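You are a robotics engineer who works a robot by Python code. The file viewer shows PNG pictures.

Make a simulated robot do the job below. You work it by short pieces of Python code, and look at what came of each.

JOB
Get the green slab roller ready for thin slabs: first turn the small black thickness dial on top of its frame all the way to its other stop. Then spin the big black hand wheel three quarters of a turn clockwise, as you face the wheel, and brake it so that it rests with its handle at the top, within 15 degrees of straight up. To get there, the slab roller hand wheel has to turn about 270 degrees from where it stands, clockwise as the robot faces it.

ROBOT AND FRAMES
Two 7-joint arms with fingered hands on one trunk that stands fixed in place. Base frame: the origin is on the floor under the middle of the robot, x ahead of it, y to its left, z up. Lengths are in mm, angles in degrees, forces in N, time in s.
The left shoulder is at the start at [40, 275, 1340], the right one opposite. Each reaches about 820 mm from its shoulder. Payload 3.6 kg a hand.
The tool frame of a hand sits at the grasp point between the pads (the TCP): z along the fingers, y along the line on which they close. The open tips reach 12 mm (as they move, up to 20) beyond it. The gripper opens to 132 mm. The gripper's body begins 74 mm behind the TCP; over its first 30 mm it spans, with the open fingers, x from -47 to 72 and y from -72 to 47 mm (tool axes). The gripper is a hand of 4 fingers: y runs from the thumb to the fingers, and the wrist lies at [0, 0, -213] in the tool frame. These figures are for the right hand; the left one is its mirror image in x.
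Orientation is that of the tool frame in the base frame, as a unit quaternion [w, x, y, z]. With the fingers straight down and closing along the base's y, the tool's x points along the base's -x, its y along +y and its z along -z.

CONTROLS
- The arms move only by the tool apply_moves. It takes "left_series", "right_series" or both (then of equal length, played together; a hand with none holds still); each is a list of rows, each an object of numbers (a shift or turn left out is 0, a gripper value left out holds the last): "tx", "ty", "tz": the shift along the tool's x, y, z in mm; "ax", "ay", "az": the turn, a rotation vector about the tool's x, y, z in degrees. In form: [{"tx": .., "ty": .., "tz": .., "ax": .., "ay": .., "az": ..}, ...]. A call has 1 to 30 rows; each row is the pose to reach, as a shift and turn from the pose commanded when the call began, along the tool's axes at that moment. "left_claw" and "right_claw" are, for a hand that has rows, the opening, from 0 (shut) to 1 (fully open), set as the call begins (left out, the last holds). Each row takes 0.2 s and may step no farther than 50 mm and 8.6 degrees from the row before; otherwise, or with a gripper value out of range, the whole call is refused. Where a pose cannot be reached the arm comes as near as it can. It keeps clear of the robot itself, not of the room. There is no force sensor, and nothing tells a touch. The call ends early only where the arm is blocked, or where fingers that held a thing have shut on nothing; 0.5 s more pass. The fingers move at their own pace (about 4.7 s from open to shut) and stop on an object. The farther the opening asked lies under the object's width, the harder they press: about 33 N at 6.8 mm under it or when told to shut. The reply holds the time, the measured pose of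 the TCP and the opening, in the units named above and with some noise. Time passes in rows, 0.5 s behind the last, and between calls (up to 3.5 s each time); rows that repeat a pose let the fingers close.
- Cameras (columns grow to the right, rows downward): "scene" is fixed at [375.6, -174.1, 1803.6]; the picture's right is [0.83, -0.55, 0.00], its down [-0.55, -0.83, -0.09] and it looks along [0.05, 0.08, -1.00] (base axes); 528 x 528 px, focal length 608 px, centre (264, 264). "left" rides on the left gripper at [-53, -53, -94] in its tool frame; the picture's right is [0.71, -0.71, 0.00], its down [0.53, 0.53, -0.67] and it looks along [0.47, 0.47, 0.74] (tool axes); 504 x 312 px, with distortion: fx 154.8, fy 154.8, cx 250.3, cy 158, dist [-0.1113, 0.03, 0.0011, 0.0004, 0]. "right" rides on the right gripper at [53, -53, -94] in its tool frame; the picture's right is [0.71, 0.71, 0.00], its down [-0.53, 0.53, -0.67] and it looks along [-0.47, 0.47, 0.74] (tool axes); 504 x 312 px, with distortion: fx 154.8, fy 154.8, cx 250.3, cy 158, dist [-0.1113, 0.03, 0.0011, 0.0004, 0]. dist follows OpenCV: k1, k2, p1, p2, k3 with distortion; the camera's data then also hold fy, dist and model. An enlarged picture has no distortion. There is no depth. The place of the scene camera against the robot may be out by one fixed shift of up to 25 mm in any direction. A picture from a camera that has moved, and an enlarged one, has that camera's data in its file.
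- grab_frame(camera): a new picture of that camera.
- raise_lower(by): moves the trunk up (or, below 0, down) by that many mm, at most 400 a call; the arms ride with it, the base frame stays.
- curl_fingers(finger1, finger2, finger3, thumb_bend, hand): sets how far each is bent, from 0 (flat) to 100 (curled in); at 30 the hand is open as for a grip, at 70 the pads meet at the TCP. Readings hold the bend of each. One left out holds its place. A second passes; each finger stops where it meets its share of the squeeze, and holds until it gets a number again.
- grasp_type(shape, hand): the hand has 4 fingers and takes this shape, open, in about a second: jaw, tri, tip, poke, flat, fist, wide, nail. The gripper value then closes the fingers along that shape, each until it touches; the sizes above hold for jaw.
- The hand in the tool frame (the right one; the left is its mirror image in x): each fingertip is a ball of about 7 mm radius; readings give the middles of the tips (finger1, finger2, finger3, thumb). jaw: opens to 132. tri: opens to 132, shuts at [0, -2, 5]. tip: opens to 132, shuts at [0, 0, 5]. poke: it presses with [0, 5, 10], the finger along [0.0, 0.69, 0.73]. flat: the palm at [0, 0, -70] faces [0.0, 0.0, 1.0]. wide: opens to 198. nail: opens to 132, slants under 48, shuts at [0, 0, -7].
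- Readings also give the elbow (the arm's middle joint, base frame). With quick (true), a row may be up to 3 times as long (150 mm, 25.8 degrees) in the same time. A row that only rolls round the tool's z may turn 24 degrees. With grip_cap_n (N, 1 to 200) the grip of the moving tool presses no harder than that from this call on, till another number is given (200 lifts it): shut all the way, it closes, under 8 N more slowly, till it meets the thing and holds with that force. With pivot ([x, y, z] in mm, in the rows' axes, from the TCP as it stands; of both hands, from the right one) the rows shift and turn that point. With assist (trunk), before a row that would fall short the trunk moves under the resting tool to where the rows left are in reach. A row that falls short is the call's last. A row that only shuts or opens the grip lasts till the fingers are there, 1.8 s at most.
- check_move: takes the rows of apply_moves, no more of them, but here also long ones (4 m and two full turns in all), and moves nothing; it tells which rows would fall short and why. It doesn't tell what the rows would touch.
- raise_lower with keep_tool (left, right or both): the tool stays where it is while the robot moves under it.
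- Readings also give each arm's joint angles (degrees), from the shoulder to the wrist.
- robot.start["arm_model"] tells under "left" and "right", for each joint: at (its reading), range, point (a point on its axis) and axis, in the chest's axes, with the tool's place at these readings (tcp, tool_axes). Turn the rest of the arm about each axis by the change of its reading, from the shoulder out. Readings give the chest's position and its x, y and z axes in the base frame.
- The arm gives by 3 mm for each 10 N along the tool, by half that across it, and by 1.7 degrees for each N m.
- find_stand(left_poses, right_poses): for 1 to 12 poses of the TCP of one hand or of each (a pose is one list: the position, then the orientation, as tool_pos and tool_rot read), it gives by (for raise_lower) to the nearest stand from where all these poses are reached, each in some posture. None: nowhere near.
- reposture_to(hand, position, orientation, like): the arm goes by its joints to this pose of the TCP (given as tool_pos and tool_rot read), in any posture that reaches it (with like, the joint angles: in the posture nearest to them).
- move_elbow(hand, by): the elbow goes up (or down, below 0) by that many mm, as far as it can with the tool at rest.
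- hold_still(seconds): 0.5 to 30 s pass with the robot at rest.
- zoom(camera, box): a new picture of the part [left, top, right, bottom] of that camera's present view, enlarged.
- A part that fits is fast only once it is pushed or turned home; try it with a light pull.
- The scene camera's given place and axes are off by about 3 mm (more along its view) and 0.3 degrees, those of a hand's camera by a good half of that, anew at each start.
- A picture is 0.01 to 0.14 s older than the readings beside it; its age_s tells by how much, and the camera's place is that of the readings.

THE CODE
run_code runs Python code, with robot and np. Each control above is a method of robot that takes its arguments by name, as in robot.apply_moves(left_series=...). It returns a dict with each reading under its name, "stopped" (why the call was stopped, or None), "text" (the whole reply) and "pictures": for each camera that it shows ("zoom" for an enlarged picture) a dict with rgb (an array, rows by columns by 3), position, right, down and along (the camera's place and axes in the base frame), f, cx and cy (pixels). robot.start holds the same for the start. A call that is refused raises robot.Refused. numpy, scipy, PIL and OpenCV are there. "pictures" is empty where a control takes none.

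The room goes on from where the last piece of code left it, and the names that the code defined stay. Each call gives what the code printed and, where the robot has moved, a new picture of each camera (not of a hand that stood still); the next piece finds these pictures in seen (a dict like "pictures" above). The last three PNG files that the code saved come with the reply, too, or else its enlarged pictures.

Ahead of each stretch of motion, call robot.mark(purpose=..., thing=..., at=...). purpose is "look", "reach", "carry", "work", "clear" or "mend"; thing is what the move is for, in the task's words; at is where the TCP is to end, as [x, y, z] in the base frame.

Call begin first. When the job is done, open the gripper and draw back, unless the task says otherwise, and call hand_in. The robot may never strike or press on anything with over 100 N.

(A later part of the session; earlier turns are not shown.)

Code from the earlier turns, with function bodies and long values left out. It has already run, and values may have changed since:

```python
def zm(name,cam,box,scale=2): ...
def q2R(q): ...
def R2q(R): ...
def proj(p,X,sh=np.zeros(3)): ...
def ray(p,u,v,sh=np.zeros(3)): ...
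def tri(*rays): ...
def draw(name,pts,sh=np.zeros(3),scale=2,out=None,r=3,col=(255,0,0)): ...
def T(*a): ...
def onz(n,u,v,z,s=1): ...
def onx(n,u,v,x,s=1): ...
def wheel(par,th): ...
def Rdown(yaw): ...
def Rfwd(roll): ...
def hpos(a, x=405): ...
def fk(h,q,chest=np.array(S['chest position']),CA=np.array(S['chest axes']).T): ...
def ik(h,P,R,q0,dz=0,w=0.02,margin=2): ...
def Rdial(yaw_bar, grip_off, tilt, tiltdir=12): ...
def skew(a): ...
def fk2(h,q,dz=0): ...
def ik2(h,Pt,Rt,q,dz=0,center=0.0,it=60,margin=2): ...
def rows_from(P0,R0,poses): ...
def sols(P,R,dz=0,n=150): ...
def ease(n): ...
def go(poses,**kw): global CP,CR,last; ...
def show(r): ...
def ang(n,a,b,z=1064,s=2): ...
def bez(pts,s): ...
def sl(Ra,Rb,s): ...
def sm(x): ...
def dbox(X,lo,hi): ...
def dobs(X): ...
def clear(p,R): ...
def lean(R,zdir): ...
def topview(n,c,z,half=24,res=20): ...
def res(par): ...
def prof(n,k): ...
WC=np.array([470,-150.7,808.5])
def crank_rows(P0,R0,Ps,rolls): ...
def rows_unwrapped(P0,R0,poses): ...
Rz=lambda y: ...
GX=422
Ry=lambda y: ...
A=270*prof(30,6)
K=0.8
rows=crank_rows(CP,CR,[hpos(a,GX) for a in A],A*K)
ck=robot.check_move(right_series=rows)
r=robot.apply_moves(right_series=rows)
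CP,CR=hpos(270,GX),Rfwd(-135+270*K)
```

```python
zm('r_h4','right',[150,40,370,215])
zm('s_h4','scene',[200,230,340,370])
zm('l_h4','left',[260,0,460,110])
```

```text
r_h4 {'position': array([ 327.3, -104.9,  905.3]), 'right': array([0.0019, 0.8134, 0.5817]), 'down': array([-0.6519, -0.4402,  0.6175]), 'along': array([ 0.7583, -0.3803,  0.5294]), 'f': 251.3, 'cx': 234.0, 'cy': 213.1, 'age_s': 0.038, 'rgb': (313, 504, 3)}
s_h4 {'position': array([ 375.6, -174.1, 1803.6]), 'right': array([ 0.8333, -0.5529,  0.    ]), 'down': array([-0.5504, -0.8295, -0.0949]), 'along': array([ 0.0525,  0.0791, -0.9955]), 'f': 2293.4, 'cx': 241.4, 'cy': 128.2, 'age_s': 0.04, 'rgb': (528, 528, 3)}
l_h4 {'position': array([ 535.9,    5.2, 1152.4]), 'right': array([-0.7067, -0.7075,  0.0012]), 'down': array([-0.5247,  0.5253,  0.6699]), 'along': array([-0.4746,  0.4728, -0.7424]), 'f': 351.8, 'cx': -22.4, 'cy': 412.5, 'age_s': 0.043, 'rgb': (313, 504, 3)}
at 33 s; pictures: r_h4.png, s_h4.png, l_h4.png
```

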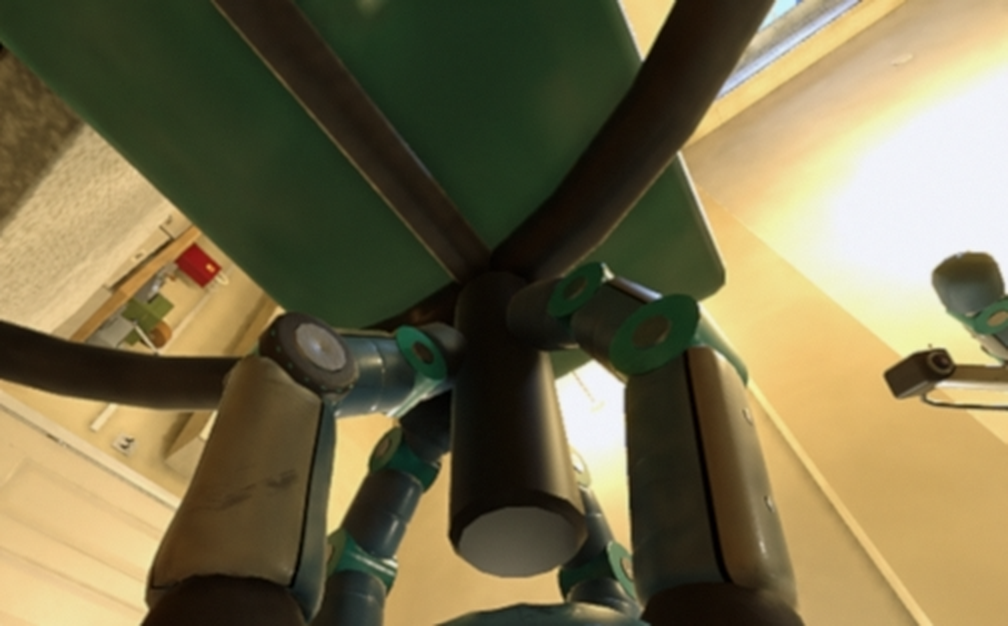

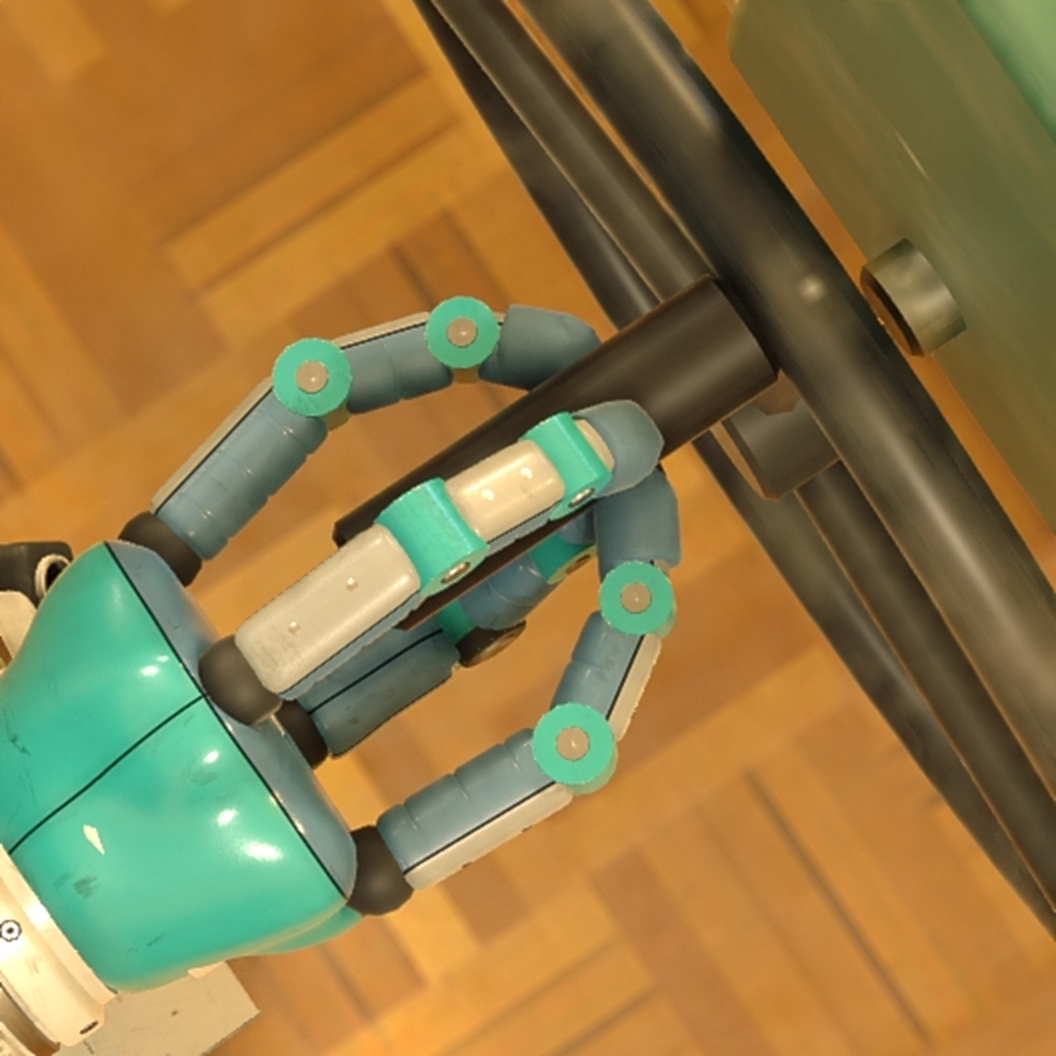

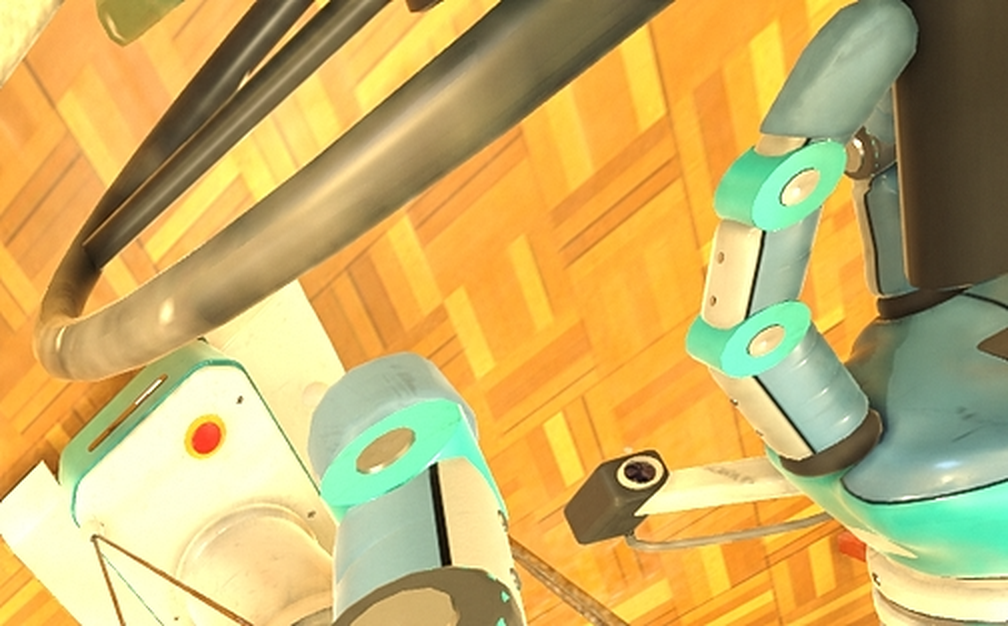

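```python
def hang(P): return round(float(np.degrees(np.arctan2(-(P[1]-WC[1]),P[2]-WC[2]))),1)
P=onz('s_h4',746,327,968,2);print(P,hang(P))
robot.mark(purpose='clear',thing='handle of the big black hand wheel',at=[float(v) for v in CP])
r=go([(CP,CR)],right_claw=0.45)
zm('s_h5','scene',[200,230,340,370])
```

```text
[ 458.48117605 -140.9337434   968.        ] -3.5
stopped None t 34.5
right_tool_pos [420.7, -150.6, 966.9]
right_tool_rot [0.538, 0.46, 0.538, 0.458]
right_finger_gap 58.9
right_shape jaw
right_bend [52.0, 52.0, 52.0, 52.0]
right_fingertips [[37.2, 0.5, 5.3], [-0.4, 36.1, 5.5], [-37.0, 0.5, 5.1], [-0.2, -35.6, 6.3]]
right_joint angles [-5.8, 9.7, -38.9, 133.1, -54.8, -49.3, 37.6]
right_elbow [9.1, -315.2, 845.7]
chest position [6.2, -1.1, 1154.8]
err [-1.3  0.1 -1.1] [-0.06  0.11 -0.12]
s_h5 {'position': array([ 375.6, -174.1, 1803.6]), 'right': array([ 0.8333, -0.5529,  0.    ]), 'down': array([-0.5504, -0.8295, -0.0949]), 'along': array([ 0.0525,  0.0791, -0.9955]), 'f': 2293.4, 'cx': 241.4, 'cy': 128.2, 'age_s': 0.023, 'rgb': (528, 528, 3)}
at 35 s; pictures: scene, right, s_h5.png
```

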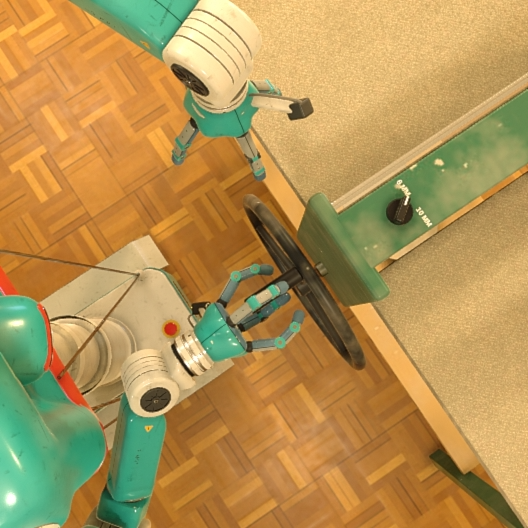

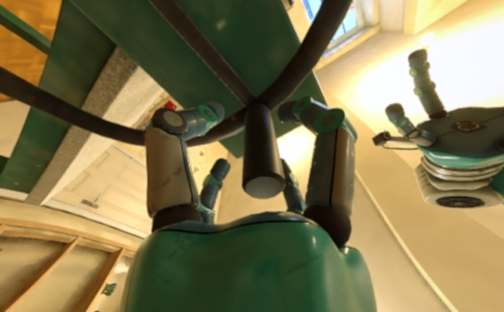

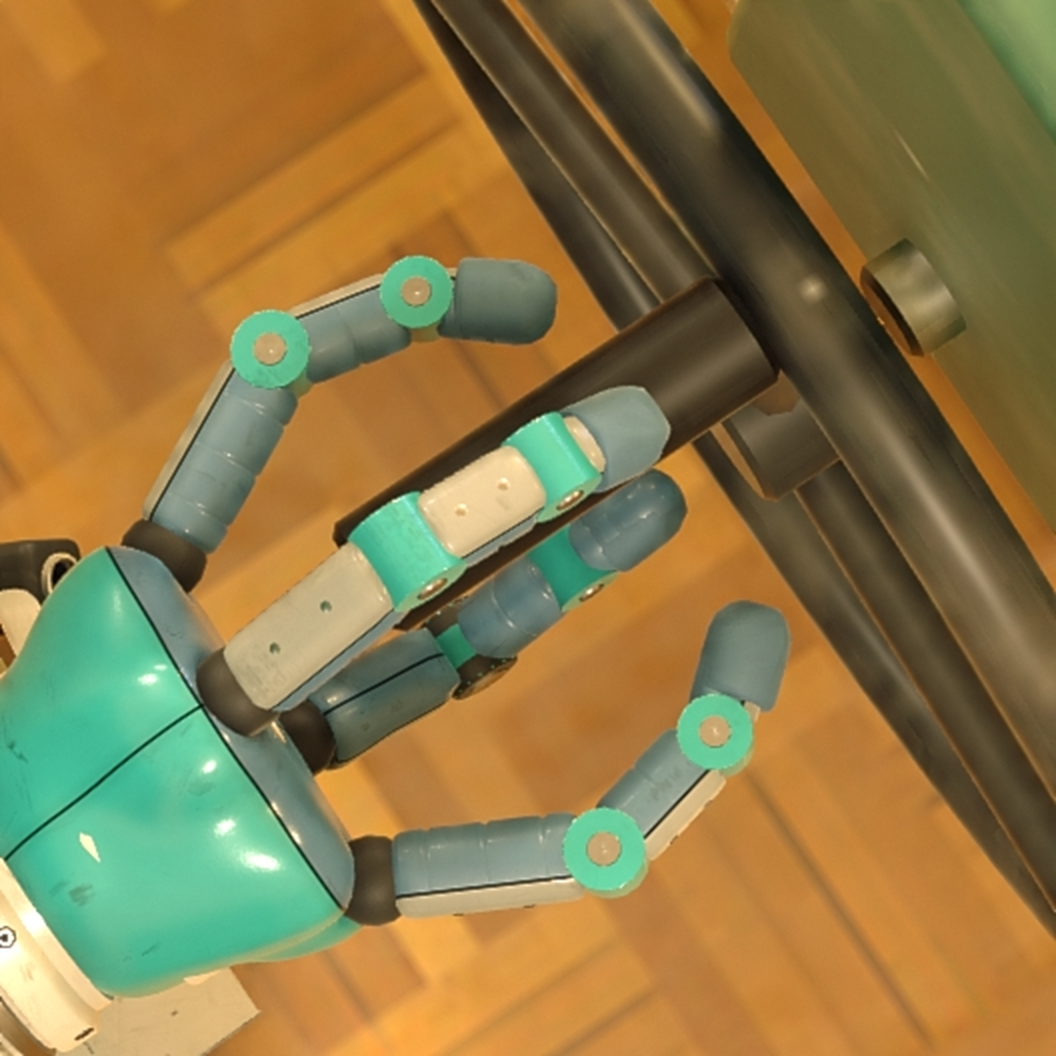

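```python
zm('s_h6','scene',[200,230,340,370])
for yaw,pit,dx,dy,dz in((15,-15,-105,-15,-15),(20,-20,-115,-25,-20)):
    w=[(CP+np.array([dx*s,dy*s**3,dz*s**3]),Rz(yaw*s)@Ry(pit*s)@CR) for s in ease(10)]
    print(yaw,pit,dy,robot.check_move(right_series=rows_from(CP,CR,w))['text'])
```

```text
s_h6 {'position': array([ 375.6, -174.1, 1803.6]), 'right': array([ 0.8333, -0.5529,  0.    ]), 'down': array([-0.5504, -0.8295, -0.0949]), 'along': array([ 0.0525,  0.0791, -0.9955]), 'f': 2293.4, 'cx': 241.4, 'cy': 128.2, 'age_s': 0.023, 'rgb': (528, 528, 3)}
15 -15 -15 every row is in reach
right fingertips at the last pose, as now bent (base frame): [[314.0, -130.0, 948.0], [311.0, -162.0, 988.0], [329.0, -200.0, 959.0], [333.0, -168.0, 919.0]]
20 -20 -25 every row is in reach
right fingertips at the last pose, as now bent (base frame): [[301.0, -140.0, 943.0], [298.0, -174.0, 982.0], [322.0, -209.0, 954.0], [326.0, -176.0, 916.0]]
at 35 s; pictures: scene, s_h6.png
```

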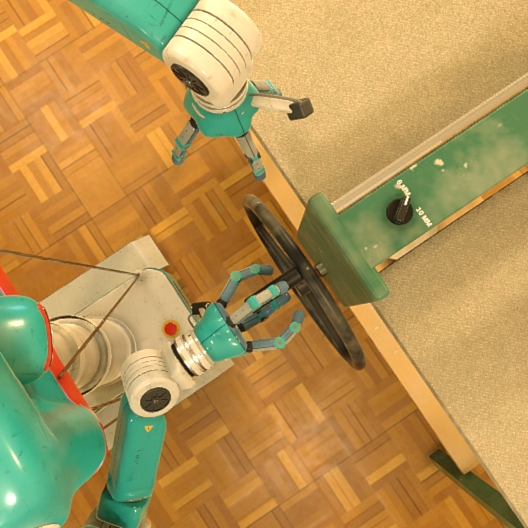

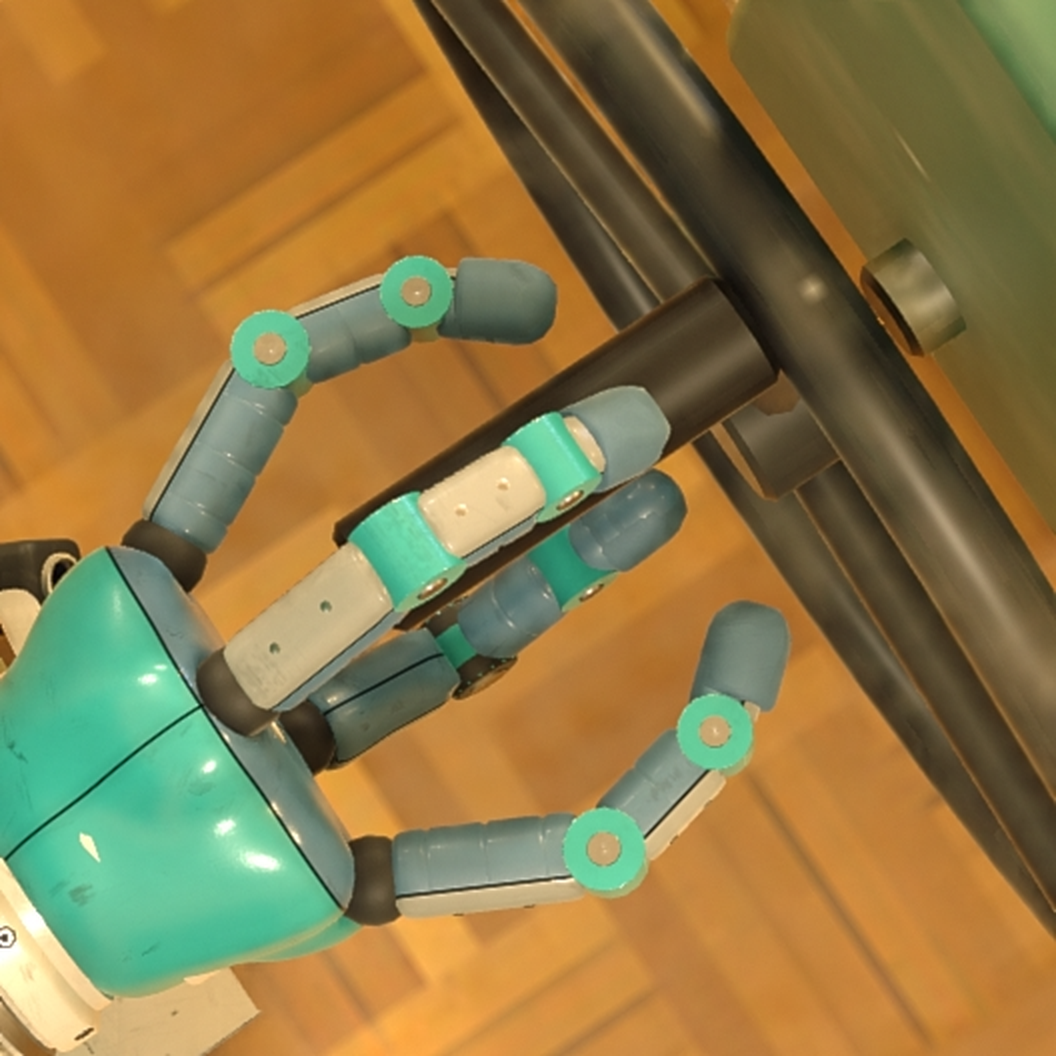

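```python
w=[(CP+np.array([-115*s,-25*s**4,-20*s**4]),Rz(20*s)@Ry(-20*s)@CR) for s in ease(11)]
ck=robot.check_move(right_series=rows_from(CP,CR,w));print(ck['text'])
assert ck['text'].startswith('every')
robot.mark(purpose='clear',thing='handle of the big black hand wheel',at=[float(v) for v in w[-1][0]])
r=go(w,right_claw=1)
```

```text
every row is in reach
right fingertips at the last pose, as now bent (base frame): [[301.0, -140.0, 943.0], [298.0, -174.0, 982.0], [322.0, -209.0, 954.0], [326.0, -176.0, 916.0]]
stopped None t 37.6
right_tool_pos [308.5, -177.0, 945.9]
right_tool_rot [0.522, 0.293, 0.494, 0.631]
right_finger_gap 131.9
right_shape jaw
right_bend [30.0, 30.0, 30.0, 30.0]
right_fingertips [[72.9, -0.3, 6.0], [-0.8, 72.5, 5.5], [-73.2, -0.2, 5.3], [0.3, -73.1, 6.0]]
right_joint angles [-20.1, 39.4, -44.7, 131.4, -117.5, -37.1, 114.4]
right_elbow [-70.1, -462.6, 914.0]
chest position [6.0, -1.1, 1155.2]
err [ 1.5 -1.3 -2.1] [ 0.04  0.11 -0.25]
at 38 s; pictures: scene, right
```

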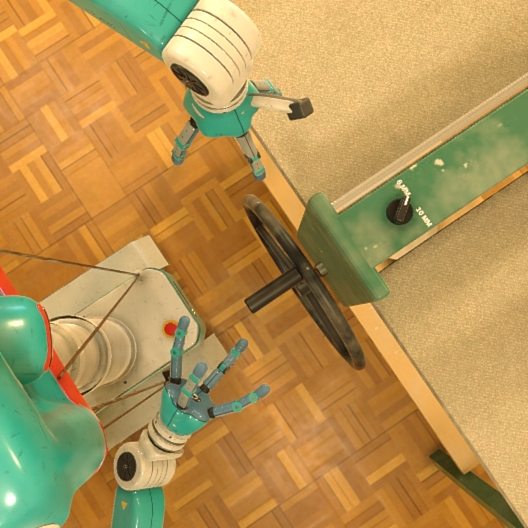

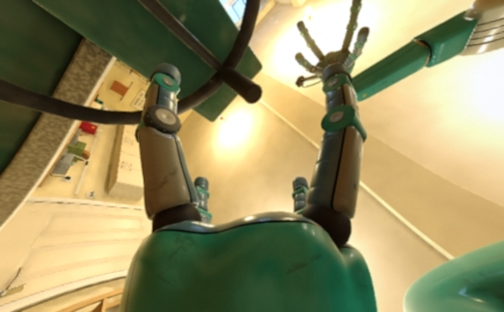

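```python
zm('s_h7','scene',[200,230,340,370])
zm('s_dial3','scene',[360,168,448,256],1)
zm('r_fin','right',[100,0,400,190])
```

```text
s_h7 {'position': array([ 375.6, -174.1, 1803.6]), 'right': array([ 0.8333, -0.5529,  0.    ]), 'down': array([-0.5504, -0.8295, -0.0949]), 'along': array([ 0.0525,  0.0791, -0.9955]), 'f': 2293.4, 'cx': 241.4, 'cy': 128.2, 'age_s': 0.046, 'rgb': (528, 528, 3)}
s_dial3 {'position': array([ 375.6, -174.1, 1803.6]), 'right': array([ 0.8333, -0.5529,  0.    ]), 'down': array([-0.5504, -0.8295, -0.0949]), 'along': array([ 0.0525,  0.0791, -0.9955]), 'f': 3648.6, 'cx': -576.0, 'cy': 576.0, 'age_s': 0.046, 'rgb': (528, 528, 3)}
r_fin {'position': array([ 228.3, -157.2,  857.9]), 'right': array([-0.4626,  0.6918,  0.5545]), 'down': array([-0.6347, -0.695 ,  0.3377]), 'along': array([ 0.619 , -0.1958,  0.7606]), 'f': 230.1, 'cx': 252.9, 'cy': 260.5, 'age_s': 0.044, 'rgb': (313, 504, 3)}
at 38 s; pictures: s_h7.png, s_dial3.png, r_fin.png
```

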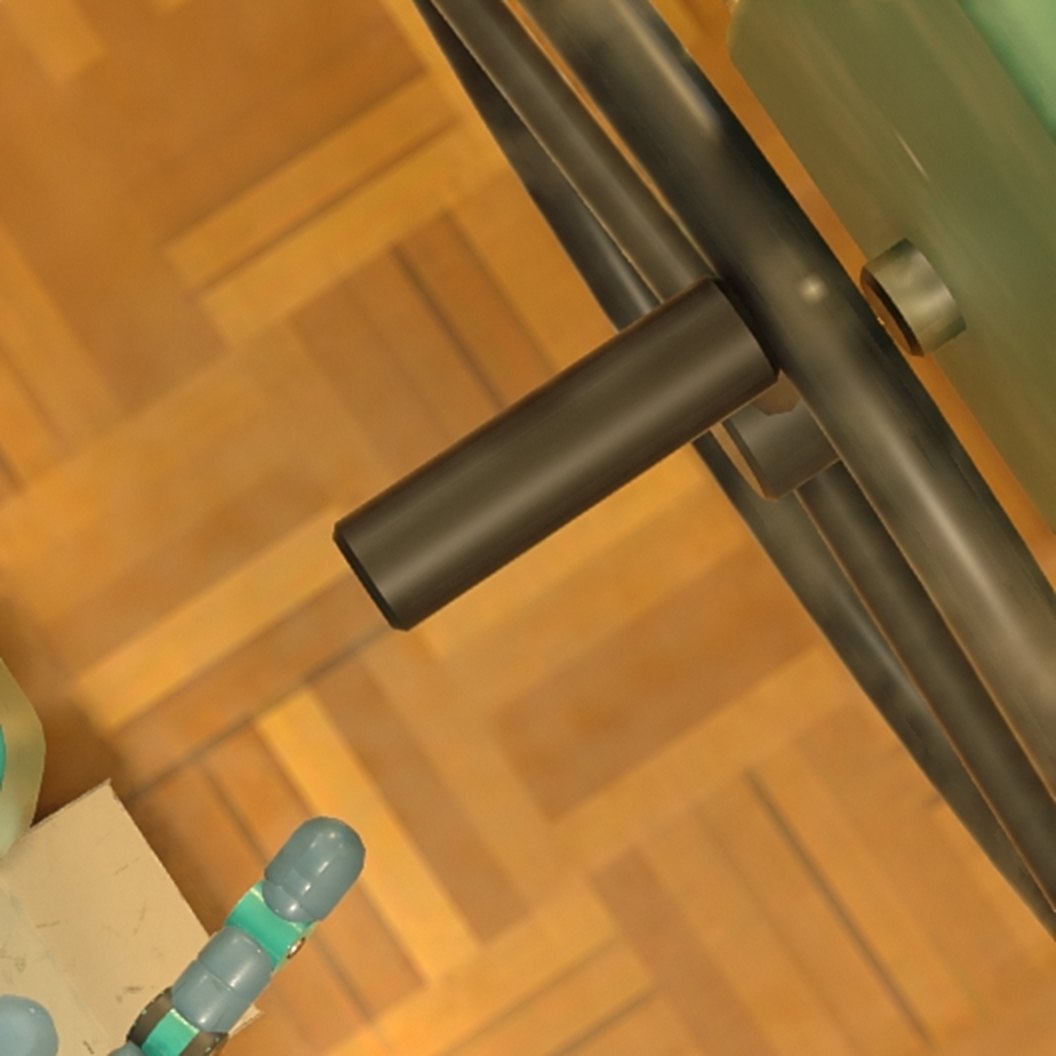

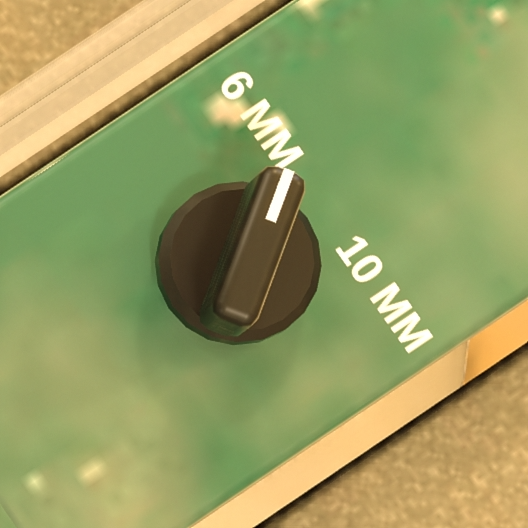

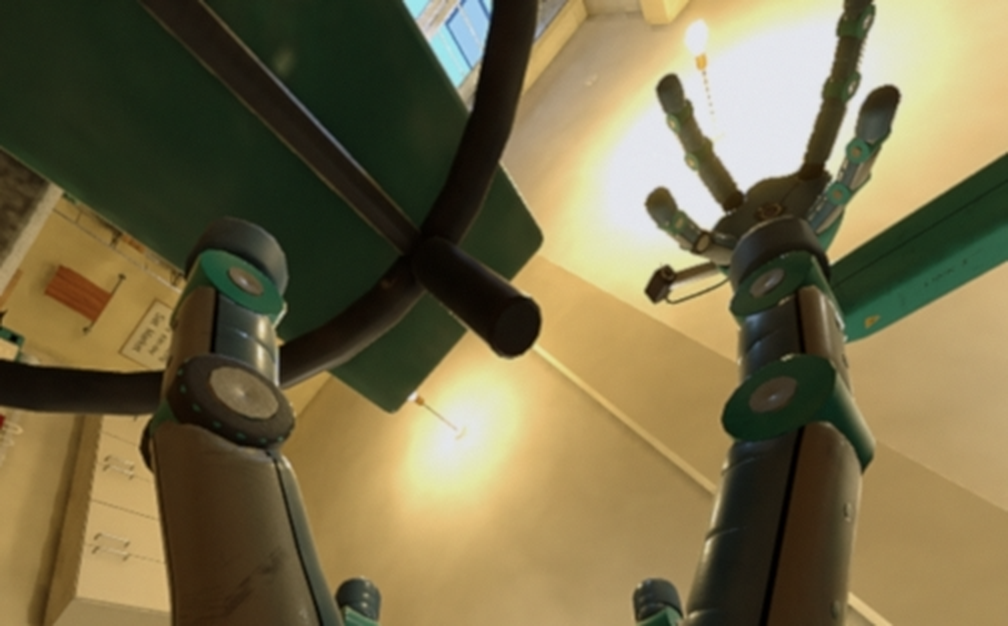

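```python
P,e=T(('s_h7',365,582,2),('r_fin',517,327,2));print(P,e,hang(P))
```

```text
[ 374.8 -139.6  963.4] [1.48, 1.48] -4.1
at 38 s; pictures: none, as the robot has not moved
```

Request:
hand_in()

```text
Handed in.
```

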